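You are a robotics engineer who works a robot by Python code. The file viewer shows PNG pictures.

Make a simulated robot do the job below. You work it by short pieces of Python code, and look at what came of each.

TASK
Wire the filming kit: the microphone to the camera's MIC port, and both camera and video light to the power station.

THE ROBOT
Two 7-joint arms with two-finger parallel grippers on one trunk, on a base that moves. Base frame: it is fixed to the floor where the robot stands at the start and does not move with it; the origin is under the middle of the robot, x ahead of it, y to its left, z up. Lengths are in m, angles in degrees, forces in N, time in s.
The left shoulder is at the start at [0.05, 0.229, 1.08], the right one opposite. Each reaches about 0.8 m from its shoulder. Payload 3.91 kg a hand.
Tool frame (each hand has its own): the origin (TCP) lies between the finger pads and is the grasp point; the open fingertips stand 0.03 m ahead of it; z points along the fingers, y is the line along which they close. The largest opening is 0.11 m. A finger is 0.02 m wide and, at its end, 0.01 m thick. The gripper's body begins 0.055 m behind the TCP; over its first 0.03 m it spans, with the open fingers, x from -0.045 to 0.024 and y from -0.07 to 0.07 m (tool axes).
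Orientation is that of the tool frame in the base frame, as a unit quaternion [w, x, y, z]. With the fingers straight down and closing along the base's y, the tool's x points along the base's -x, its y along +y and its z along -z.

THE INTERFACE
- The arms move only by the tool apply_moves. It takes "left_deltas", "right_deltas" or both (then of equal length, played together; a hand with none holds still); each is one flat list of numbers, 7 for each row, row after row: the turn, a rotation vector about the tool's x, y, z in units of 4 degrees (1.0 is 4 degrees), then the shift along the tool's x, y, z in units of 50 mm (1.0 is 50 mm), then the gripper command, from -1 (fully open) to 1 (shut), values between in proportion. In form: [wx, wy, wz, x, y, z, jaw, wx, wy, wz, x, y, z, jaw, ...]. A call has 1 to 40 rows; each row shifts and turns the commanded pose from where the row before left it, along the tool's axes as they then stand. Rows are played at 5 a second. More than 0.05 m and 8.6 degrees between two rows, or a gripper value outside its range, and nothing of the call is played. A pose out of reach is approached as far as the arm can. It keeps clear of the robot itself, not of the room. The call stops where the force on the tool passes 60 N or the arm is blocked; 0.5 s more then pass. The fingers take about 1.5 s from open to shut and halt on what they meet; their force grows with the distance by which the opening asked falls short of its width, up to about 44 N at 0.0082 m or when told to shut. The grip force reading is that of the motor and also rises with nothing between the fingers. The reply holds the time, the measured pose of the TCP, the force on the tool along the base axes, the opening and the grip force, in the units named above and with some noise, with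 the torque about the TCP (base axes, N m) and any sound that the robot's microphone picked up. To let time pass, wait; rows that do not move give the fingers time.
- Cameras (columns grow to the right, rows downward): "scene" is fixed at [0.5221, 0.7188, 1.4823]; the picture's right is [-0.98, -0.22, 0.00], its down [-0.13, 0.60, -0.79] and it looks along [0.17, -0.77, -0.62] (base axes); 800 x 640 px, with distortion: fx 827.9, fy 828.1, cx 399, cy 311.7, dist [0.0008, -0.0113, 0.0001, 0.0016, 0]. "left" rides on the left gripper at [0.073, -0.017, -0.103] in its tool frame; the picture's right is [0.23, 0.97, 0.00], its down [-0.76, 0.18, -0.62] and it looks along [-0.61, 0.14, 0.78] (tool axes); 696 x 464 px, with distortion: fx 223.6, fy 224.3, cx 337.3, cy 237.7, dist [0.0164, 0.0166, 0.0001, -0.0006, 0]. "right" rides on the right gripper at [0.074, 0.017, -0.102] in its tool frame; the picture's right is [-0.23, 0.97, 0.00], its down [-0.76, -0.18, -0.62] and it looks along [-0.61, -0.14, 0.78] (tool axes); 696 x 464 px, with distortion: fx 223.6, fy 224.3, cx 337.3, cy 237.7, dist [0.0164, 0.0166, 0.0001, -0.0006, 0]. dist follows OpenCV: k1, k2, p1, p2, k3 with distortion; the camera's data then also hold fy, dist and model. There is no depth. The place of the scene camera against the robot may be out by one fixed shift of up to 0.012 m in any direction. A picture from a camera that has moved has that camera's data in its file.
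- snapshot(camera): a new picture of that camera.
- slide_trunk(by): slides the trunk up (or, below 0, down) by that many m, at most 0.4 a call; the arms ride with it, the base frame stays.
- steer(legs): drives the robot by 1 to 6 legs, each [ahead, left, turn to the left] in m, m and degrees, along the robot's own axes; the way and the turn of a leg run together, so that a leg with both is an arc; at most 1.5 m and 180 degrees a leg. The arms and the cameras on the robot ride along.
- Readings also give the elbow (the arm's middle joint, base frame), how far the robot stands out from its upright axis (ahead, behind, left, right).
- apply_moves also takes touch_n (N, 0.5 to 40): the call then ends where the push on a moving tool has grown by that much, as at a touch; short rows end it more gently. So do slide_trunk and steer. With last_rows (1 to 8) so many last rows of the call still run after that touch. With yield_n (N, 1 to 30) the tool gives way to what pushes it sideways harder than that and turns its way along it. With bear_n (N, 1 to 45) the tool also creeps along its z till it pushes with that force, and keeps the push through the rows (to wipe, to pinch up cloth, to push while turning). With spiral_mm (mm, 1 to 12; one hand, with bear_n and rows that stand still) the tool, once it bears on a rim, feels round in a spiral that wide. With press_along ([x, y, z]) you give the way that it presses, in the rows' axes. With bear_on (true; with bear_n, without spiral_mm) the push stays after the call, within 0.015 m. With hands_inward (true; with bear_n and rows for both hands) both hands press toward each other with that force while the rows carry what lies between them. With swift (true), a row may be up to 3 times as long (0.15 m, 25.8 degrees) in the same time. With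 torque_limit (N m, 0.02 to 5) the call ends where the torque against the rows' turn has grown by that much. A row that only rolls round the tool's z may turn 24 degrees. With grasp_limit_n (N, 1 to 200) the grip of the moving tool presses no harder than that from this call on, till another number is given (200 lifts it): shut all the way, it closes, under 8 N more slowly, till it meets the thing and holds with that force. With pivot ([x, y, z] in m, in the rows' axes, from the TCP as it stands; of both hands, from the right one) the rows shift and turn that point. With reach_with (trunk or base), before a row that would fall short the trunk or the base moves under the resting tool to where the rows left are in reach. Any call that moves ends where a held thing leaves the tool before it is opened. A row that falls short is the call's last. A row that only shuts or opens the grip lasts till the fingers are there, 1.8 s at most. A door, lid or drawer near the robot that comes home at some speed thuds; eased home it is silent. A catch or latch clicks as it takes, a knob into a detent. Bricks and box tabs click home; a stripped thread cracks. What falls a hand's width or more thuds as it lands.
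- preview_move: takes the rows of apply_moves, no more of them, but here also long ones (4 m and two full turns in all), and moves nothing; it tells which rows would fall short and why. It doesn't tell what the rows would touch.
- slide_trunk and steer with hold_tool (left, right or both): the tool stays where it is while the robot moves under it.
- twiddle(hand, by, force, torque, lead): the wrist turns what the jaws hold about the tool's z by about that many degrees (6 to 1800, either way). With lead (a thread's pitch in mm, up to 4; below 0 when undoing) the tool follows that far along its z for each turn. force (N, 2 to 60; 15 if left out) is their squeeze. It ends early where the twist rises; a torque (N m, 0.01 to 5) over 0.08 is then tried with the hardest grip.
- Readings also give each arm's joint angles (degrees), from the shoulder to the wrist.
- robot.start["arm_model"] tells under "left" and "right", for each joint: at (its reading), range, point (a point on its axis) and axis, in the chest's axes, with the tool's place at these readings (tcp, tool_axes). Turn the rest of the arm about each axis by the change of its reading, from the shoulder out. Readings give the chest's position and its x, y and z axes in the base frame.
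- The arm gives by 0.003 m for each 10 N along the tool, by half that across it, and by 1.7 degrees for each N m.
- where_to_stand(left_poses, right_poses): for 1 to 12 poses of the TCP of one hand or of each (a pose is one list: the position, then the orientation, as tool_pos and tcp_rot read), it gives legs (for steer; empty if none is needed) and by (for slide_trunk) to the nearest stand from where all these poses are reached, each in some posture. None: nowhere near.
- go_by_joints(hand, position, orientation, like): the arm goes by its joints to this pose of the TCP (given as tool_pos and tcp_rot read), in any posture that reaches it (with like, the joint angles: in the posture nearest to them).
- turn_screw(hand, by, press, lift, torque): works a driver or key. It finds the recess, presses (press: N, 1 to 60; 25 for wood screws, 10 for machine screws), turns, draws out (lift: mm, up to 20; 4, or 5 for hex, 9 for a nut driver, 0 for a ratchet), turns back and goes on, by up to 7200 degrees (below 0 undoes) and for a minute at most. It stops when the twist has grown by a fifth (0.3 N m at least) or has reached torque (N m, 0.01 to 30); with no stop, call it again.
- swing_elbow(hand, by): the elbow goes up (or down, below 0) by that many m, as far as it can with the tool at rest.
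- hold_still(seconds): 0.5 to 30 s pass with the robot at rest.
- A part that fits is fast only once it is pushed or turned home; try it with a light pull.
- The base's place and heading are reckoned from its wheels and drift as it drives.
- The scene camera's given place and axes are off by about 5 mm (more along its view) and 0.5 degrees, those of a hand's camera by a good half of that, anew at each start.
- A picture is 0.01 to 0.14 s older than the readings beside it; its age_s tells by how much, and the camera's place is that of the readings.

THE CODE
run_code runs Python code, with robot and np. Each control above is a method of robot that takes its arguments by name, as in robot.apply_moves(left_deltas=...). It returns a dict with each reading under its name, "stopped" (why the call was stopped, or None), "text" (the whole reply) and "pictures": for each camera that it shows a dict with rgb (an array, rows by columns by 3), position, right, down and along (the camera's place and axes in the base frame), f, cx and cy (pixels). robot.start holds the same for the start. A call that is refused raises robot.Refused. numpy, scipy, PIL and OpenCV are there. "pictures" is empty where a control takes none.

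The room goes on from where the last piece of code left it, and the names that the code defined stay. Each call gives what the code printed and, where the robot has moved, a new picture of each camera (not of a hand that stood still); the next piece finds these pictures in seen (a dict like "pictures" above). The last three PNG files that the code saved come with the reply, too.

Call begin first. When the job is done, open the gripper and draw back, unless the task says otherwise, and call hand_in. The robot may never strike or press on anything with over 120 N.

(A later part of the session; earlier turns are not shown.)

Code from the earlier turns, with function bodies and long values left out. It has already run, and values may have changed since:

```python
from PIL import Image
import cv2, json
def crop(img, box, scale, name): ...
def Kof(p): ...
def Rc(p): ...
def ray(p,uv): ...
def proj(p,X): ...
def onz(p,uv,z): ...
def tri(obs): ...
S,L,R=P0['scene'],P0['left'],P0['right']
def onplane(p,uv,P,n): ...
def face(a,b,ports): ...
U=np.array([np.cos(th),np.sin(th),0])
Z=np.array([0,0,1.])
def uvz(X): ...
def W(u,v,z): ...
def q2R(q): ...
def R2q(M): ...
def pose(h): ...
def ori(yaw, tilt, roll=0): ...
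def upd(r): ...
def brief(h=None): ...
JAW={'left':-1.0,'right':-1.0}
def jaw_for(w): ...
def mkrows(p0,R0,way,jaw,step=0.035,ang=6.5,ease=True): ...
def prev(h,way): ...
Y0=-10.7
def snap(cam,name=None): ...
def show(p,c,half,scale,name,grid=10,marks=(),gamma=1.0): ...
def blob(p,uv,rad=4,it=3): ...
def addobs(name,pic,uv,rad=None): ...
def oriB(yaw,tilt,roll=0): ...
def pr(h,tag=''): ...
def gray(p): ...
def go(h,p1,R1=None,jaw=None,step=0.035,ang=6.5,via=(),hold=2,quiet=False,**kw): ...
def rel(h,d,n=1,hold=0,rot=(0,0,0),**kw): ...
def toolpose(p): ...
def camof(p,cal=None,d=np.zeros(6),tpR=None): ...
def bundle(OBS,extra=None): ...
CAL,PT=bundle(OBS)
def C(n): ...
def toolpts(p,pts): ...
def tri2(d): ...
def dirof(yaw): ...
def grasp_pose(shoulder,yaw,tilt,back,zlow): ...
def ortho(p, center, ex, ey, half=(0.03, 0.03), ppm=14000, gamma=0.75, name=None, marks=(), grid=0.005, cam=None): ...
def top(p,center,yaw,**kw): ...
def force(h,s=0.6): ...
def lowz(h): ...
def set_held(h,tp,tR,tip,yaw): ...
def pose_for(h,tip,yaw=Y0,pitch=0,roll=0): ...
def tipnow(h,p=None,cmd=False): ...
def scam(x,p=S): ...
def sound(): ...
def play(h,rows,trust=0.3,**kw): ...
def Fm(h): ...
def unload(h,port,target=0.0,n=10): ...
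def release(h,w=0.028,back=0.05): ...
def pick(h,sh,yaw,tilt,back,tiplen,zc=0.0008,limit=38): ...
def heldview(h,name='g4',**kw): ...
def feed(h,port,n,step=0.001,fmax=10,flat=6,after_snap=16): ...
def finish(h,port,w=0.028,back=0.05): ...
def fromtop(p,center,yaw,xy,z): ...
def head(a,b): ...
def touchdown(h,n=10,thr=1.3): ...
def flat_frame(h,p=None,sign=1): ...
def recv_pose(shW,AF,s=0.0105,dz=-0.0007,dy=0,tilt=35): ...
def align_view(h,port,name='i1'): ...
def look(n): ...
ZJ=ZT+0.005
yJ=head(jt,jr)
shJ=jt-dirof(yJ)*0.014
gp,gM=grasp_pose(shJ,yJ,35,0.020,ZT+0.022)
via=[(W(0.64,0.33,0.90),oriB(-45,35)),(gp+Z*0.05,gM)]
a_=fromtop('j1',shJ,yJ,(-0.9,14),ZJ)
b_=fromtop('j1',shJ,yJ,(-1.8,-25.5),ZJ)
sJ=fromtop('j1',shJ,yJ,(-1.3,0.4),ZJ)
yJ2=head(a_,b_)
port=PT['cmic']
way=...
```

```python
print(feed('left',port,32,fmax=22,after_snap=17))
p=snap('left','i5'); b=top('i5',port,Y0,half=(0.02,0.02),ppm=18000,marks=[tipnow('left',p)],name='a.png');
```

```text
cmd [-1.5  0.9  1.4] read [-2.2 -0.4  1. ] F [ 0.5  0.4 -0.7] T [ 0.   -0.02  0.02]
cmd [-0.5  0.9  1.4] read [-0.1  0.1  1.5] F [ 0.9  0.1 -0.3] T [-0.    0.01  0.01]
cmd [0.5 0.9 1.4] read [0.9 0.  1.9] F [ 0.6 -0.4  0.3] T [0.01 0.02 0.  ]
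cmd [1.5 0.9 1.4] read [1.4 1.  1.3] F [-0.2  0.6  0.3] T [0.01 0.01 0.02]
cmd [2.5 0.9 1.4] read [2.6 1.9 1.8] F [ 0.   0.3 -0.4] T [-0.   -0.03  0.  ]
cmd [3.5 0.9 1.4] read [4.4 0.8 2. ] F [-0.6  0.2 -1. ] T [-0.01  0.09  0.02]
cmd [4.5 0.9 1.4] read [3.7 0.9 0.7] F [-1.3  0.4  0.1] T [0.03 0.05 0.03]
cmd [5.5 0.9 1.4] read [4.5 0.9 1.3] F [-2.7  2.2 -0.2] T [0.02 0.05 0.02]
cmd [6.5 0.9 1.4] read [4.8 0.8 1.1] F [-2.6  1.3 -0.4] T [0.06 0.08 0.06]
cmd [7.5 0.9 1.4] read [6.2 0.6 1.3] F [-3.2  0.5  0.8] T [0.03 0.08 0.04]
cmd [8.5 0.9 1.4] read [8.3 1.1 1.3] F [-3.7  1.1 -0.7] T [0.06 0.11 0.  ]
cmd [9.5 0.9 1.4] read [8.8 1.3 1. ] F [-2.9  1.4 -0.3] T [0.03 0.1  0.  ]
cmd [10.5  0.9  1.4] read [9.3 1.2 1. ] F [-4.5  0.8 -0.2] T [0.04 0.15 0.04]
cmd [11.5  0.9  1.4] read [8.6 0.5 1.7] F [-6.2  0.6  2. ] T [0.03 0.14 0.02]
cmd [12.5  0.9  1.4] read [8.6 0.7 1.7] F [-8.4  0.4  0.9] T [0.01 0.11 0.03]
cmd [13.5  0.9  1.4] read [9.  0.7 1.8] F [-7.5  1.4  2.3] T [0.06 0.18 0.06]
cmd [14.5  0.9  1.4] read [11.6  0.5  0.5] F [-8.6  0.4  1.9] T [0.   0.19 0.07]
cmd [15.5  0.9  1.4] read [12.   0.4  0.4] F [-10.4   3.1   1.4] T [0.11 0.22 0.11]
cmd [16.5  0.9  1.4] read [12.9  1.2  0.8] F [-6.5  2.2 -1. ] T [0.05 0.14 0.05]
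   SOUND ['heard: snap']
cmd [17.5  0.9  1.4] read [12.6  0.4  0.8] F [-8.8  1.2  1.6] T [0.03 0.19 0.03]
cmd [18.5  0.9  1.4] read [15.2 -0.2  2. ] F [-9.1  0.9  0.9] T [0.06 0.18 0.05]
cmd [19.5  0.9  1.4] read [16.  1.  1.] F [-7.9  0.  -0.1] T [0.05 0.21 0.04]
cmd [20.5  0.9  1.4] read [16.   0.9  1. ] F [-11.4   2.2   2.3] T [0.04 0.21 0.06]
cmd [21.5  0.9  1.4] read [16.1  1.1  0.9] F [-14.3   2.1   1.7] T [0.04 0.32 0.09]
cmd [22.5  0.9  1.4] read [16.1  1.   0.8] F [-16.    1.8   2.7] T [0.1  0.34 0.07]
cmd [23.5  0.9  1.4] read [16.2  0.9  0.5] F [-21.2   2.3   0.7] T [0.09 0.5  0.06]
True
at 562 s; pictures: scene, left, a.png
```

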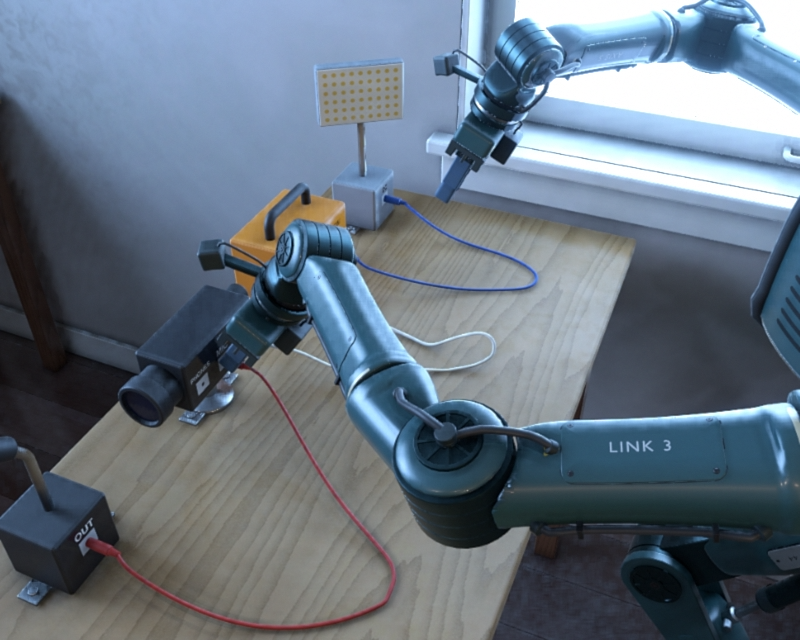

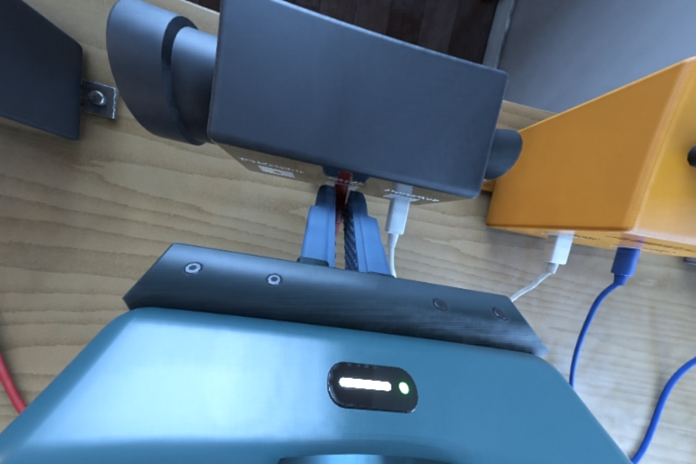

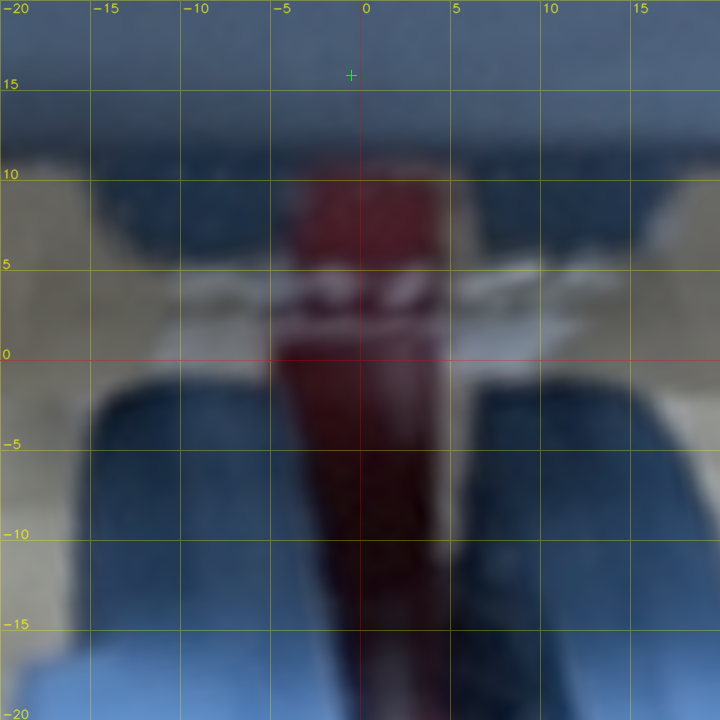

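```python
finish('left',port,w=0.022,back=0.06)
JAW['left']=-1.0
ims={}
def inspect(h,names,tcp,M):
    go(h,tcp,M,step=0.02,hold=4); p=snap(h,'z'+names[0])
    for n in names:
        a=top('z'+names[0],PT[n]+Z*0.002,Y0,half=(0.02,0.035),ppm=11000,gamma=0.75); cv2.putText(a,n,(20,60),0,0.9,(0,255,0),2); ims[n]=a
JAW['left']=jaw_for(0.022); rel('left',(-0.005,0,0.015),n=2)
JAW['left']=-1.0
inspect('left',['cmic','cpow'],W(0.785,0.19,0.915),oriB(Y0,30))
inspect('left',['mout'],W(0.77,0.455,0.90),oriB(Y0,32))
go('left',W(0.66,0.44,0.97),oriB(Y0,25),step=0.02)
JAW['right']=-1.0
inspect('right',['pusb','pdc'],W(0.775,-0.02,0.895),oriB(Y0,30))
inspect('right',['ldc'],W(0.75,-0.19,0.89),oriB(Y0,35))
Image.fromarray(np.vstack([np.hstack([ims[k] for k in ('mout','cmic','cpow')]),np.hstack([ims[k] for k in ('pusb','pdc','ldc')])])).save('a.png')
```

```text
read [16.2  1.1  0.6] F [-14.9   2.2   0.3]
read [16.1  1.   0.5] F [-9.7  1.1  0.4]
read [16.2  1.   0.7] F [-3.1  1.2 -0.3]
read [16.   1.   0.6] F [ 1.3 -2.3  0.1]
read [16.1  1.   0.8] F [ 1.5 -2.  -1. ]
read [16.1  1.   0.7] F [-2.7 -1.4  0.9]
read [16.1  0.8  0.7] F [ 0.2 -0.4  0.5]
pull
read [15.4  0.3  1.6] F [2.2 0.9 0.3]
back
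read [15.4  0.4  1.6] F [-0.3 -0.9 -0.2]
opened 0.0223 [-0.4 -0.6  0.2]
left err mm [ 0.1  0.6 -0.4] deg [ 0.11 -0.01  0.03] F [-0.3 -0.1  0.4]
left err mm [ 1.8  0.1 -1.1] deg [-0.29  0.11  0.28] F [ 0.7  0.  -0.2]
left err mm [0.4 1.4 2.8] deg [-0.07  0.19  0.17] F [ 0.6  0.8 -0.5]
left err mm [-0.4 -1.  -1.4] deg [-0.14  0.18 -0.27] F [0.4 0.1 0.2]
right err mm [ 0.2 -0.2 -0.6] deg [-0.05  0.2  -0.13] F [ 0.2  0.5 -0.1]
right err mm [-0.4 -0.7 -0.9] deg [-0.14 -0.07  0.06] F [0.1 0.  0.3]
at 588 s; pictures: scene, right, left, a.png
```

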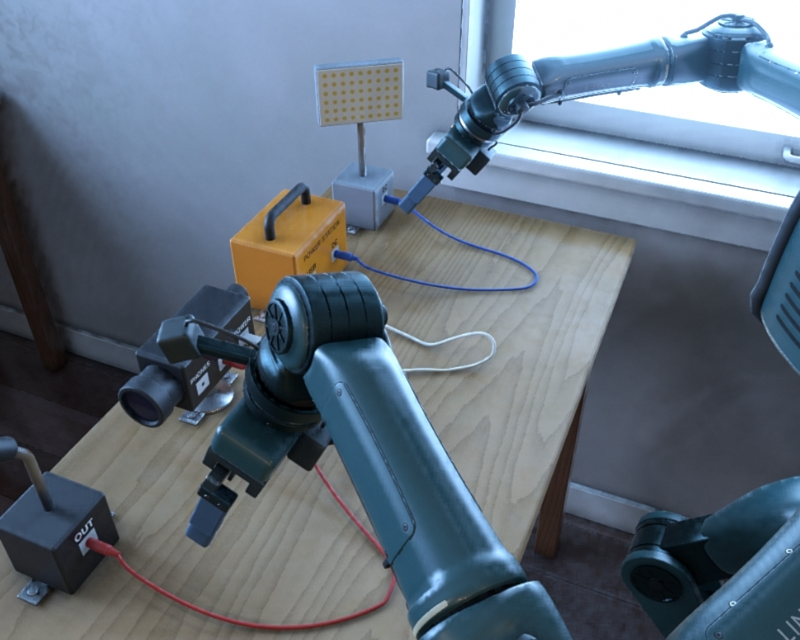

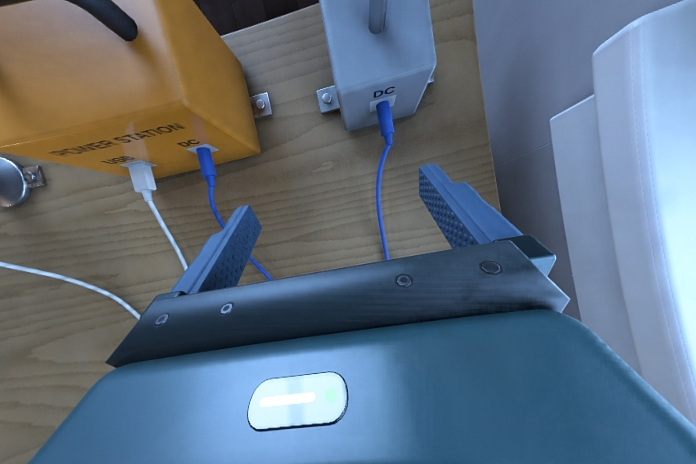

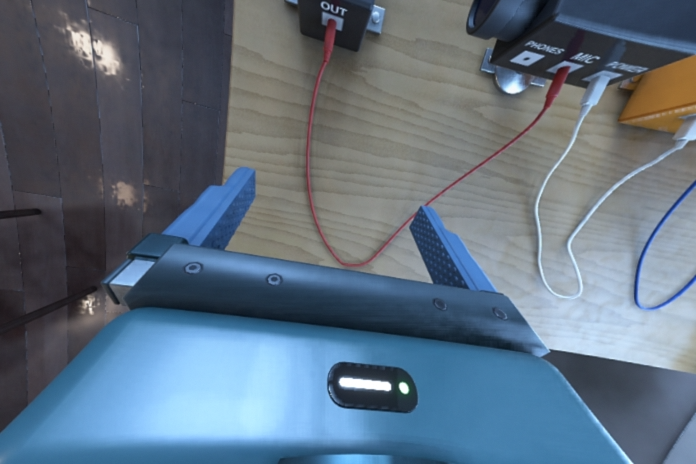

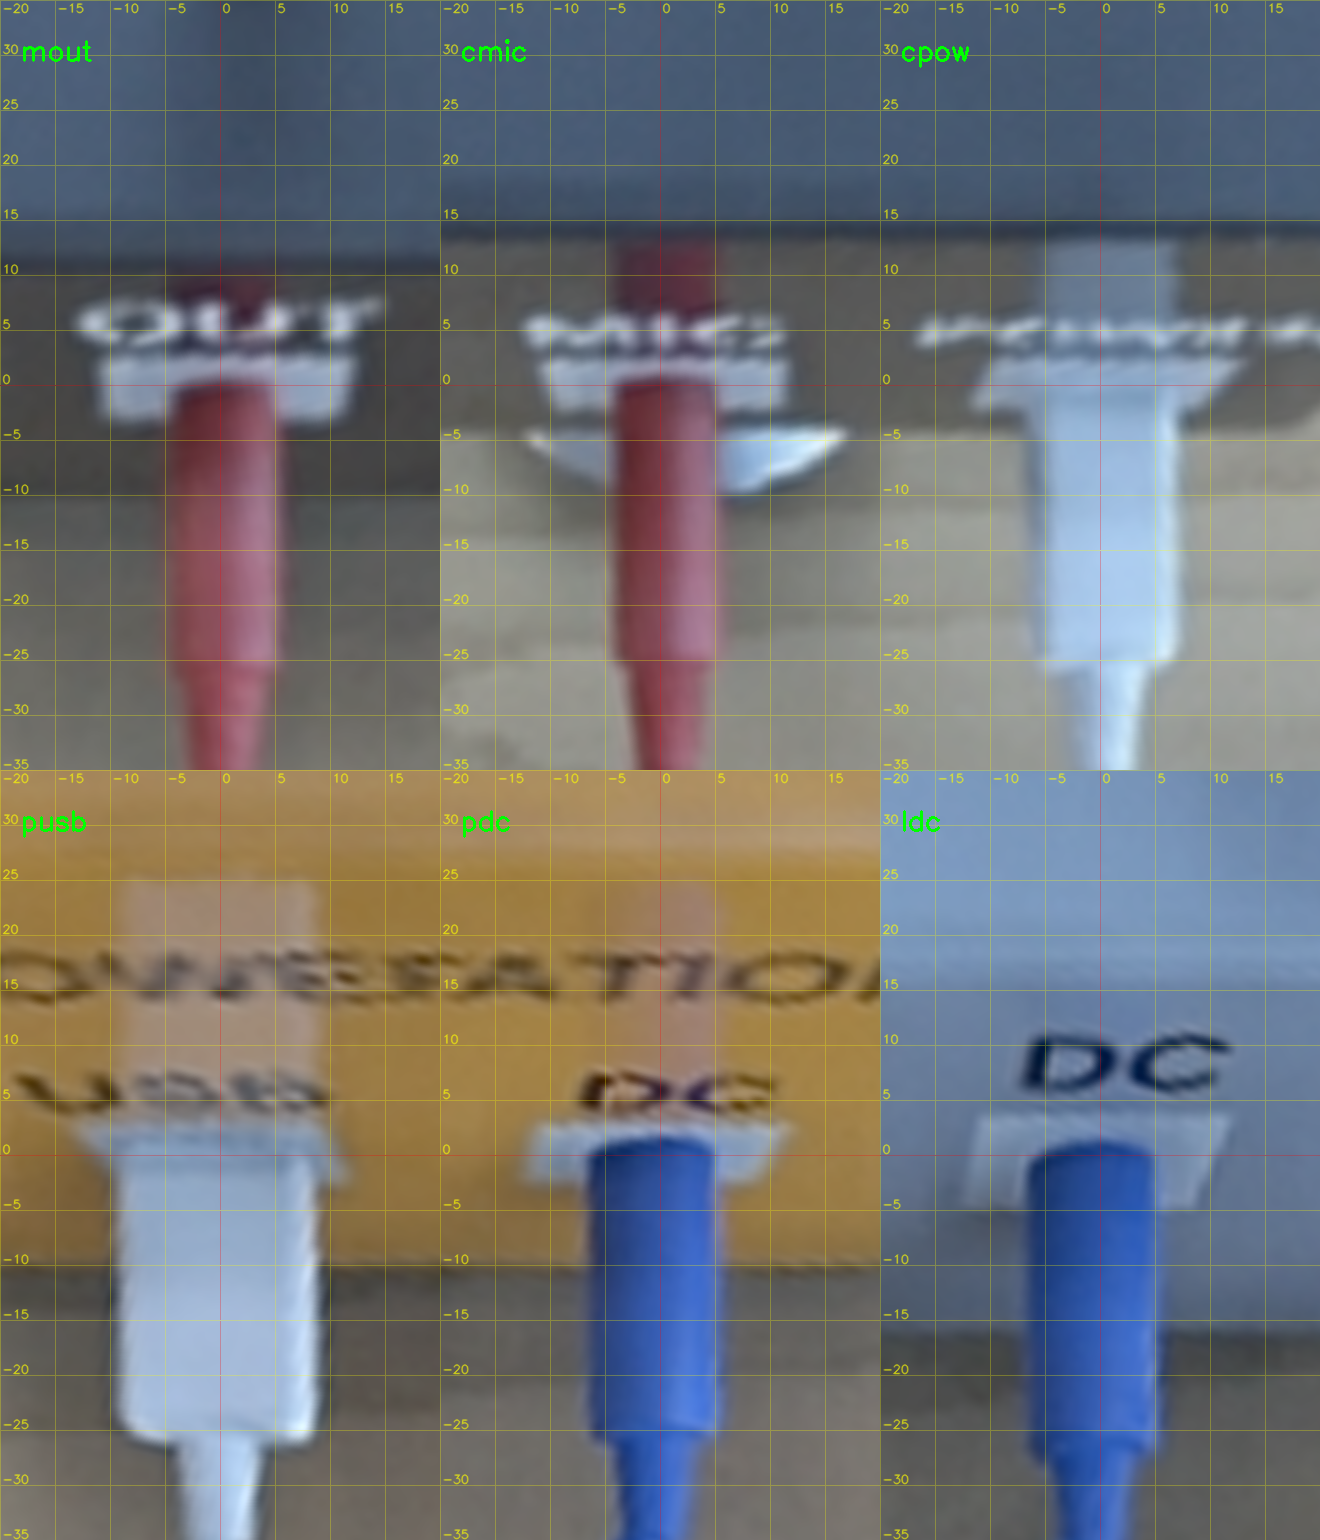

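```python
go('right',W(0.60,-0.06,1.03),oriB(Y0,20),via=[(W(0.70,-0.14,0.96),oriB(Y0,30))],step=0.025)
go('left',W(0.56,0.40,1.04),oriB(Y0,20),step=0.025)
upd(robot.hold_still(seconds=4)); brief(); print(sound())
ps=snap('scene')
d=np.abs(cv2.GaussianBlur(ps['rgb'].astype(np.float32),(5,5),0)-cv2.GaussianBlur(S['rgb'].astype(np.float32),(5,5),0)).max(2)
Image.fromarray(np.clip(d*4,0,255).astype(np.uint8)).save('a.png')
```

```text
right err mm [ 0.2 -0.3 -0.1] deg [-0.06 -0.24  0.32] F [ 0.2 -0.5  0.2]
left err mm [ 0.3 -0.  -0.8] deg [ 0.25 -0.05  0.02] F [0.  0.8 0. ]
left uvz [0.5603 0.4    1.039 ] F [0.8, -0.4, 0.0] w 0.11 gf 0.2 elb [0.3392 0.6215 1.0853] q [88.7, 66.6, -59.6, 121.7, -91.6, 103.6, 52.7]
right uvz [ 0.6003 -0.061   1.029 ] F [-0.4, -0.9, 0.1] w 0.1097 gf 0.2 elb [ 0.4203 -0.3272  1.1275] q [100.5, 46.2, -77.7, 114.1, -93.9, 97.5, 66.5]
t 596.7 stopped None
[]
at 597 s; pictures: scene, right, left, a.png
```

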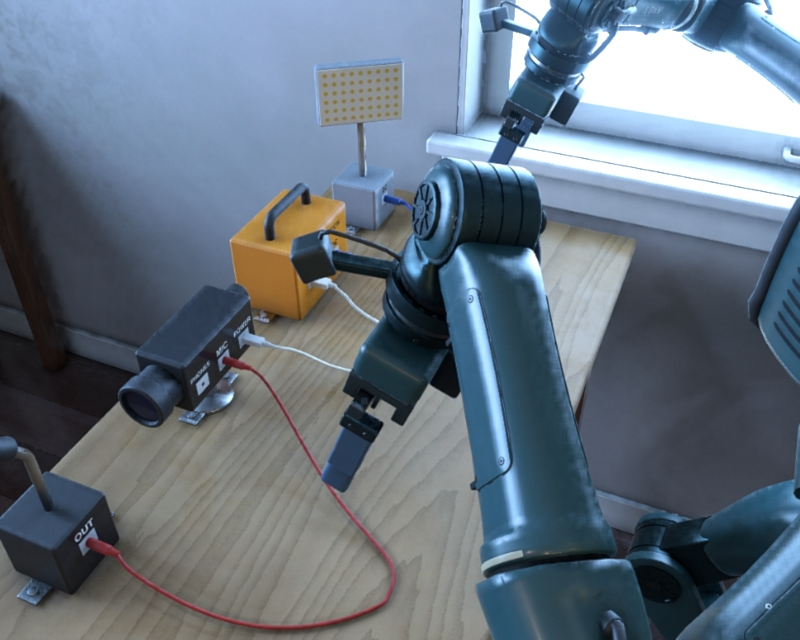

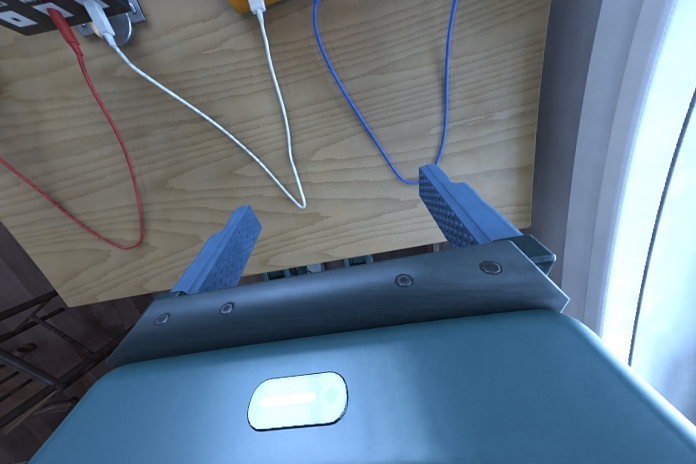

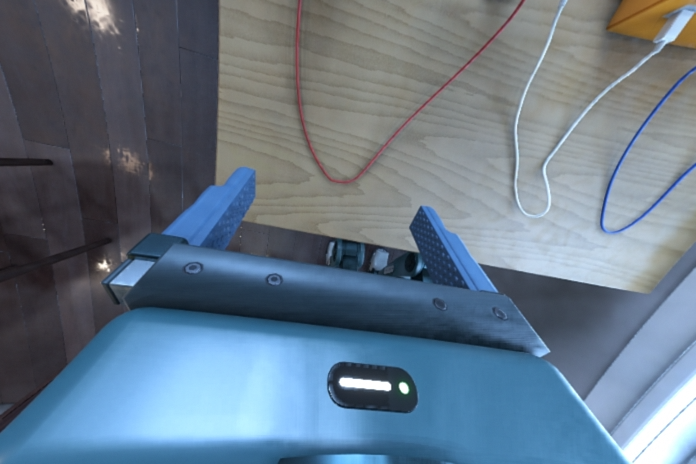

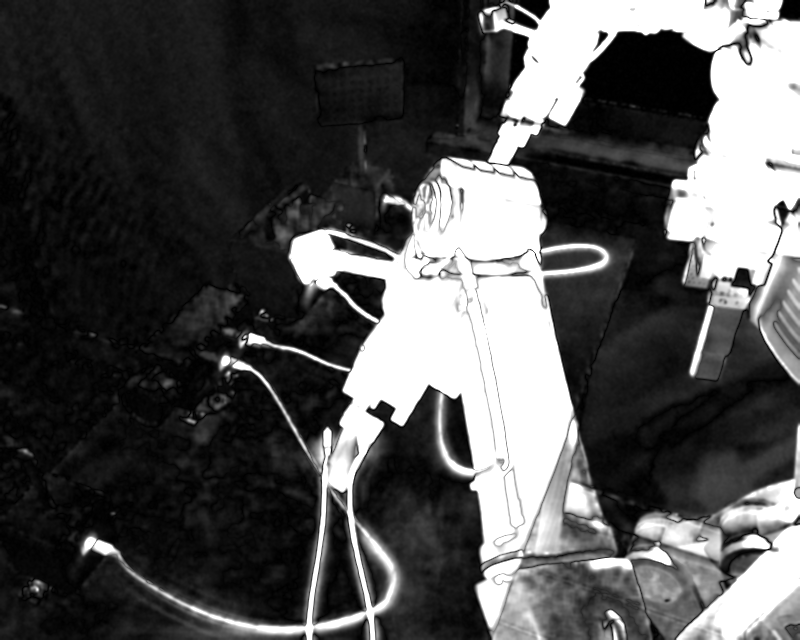

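Request:
hand_in()

```text
Handed in.
```

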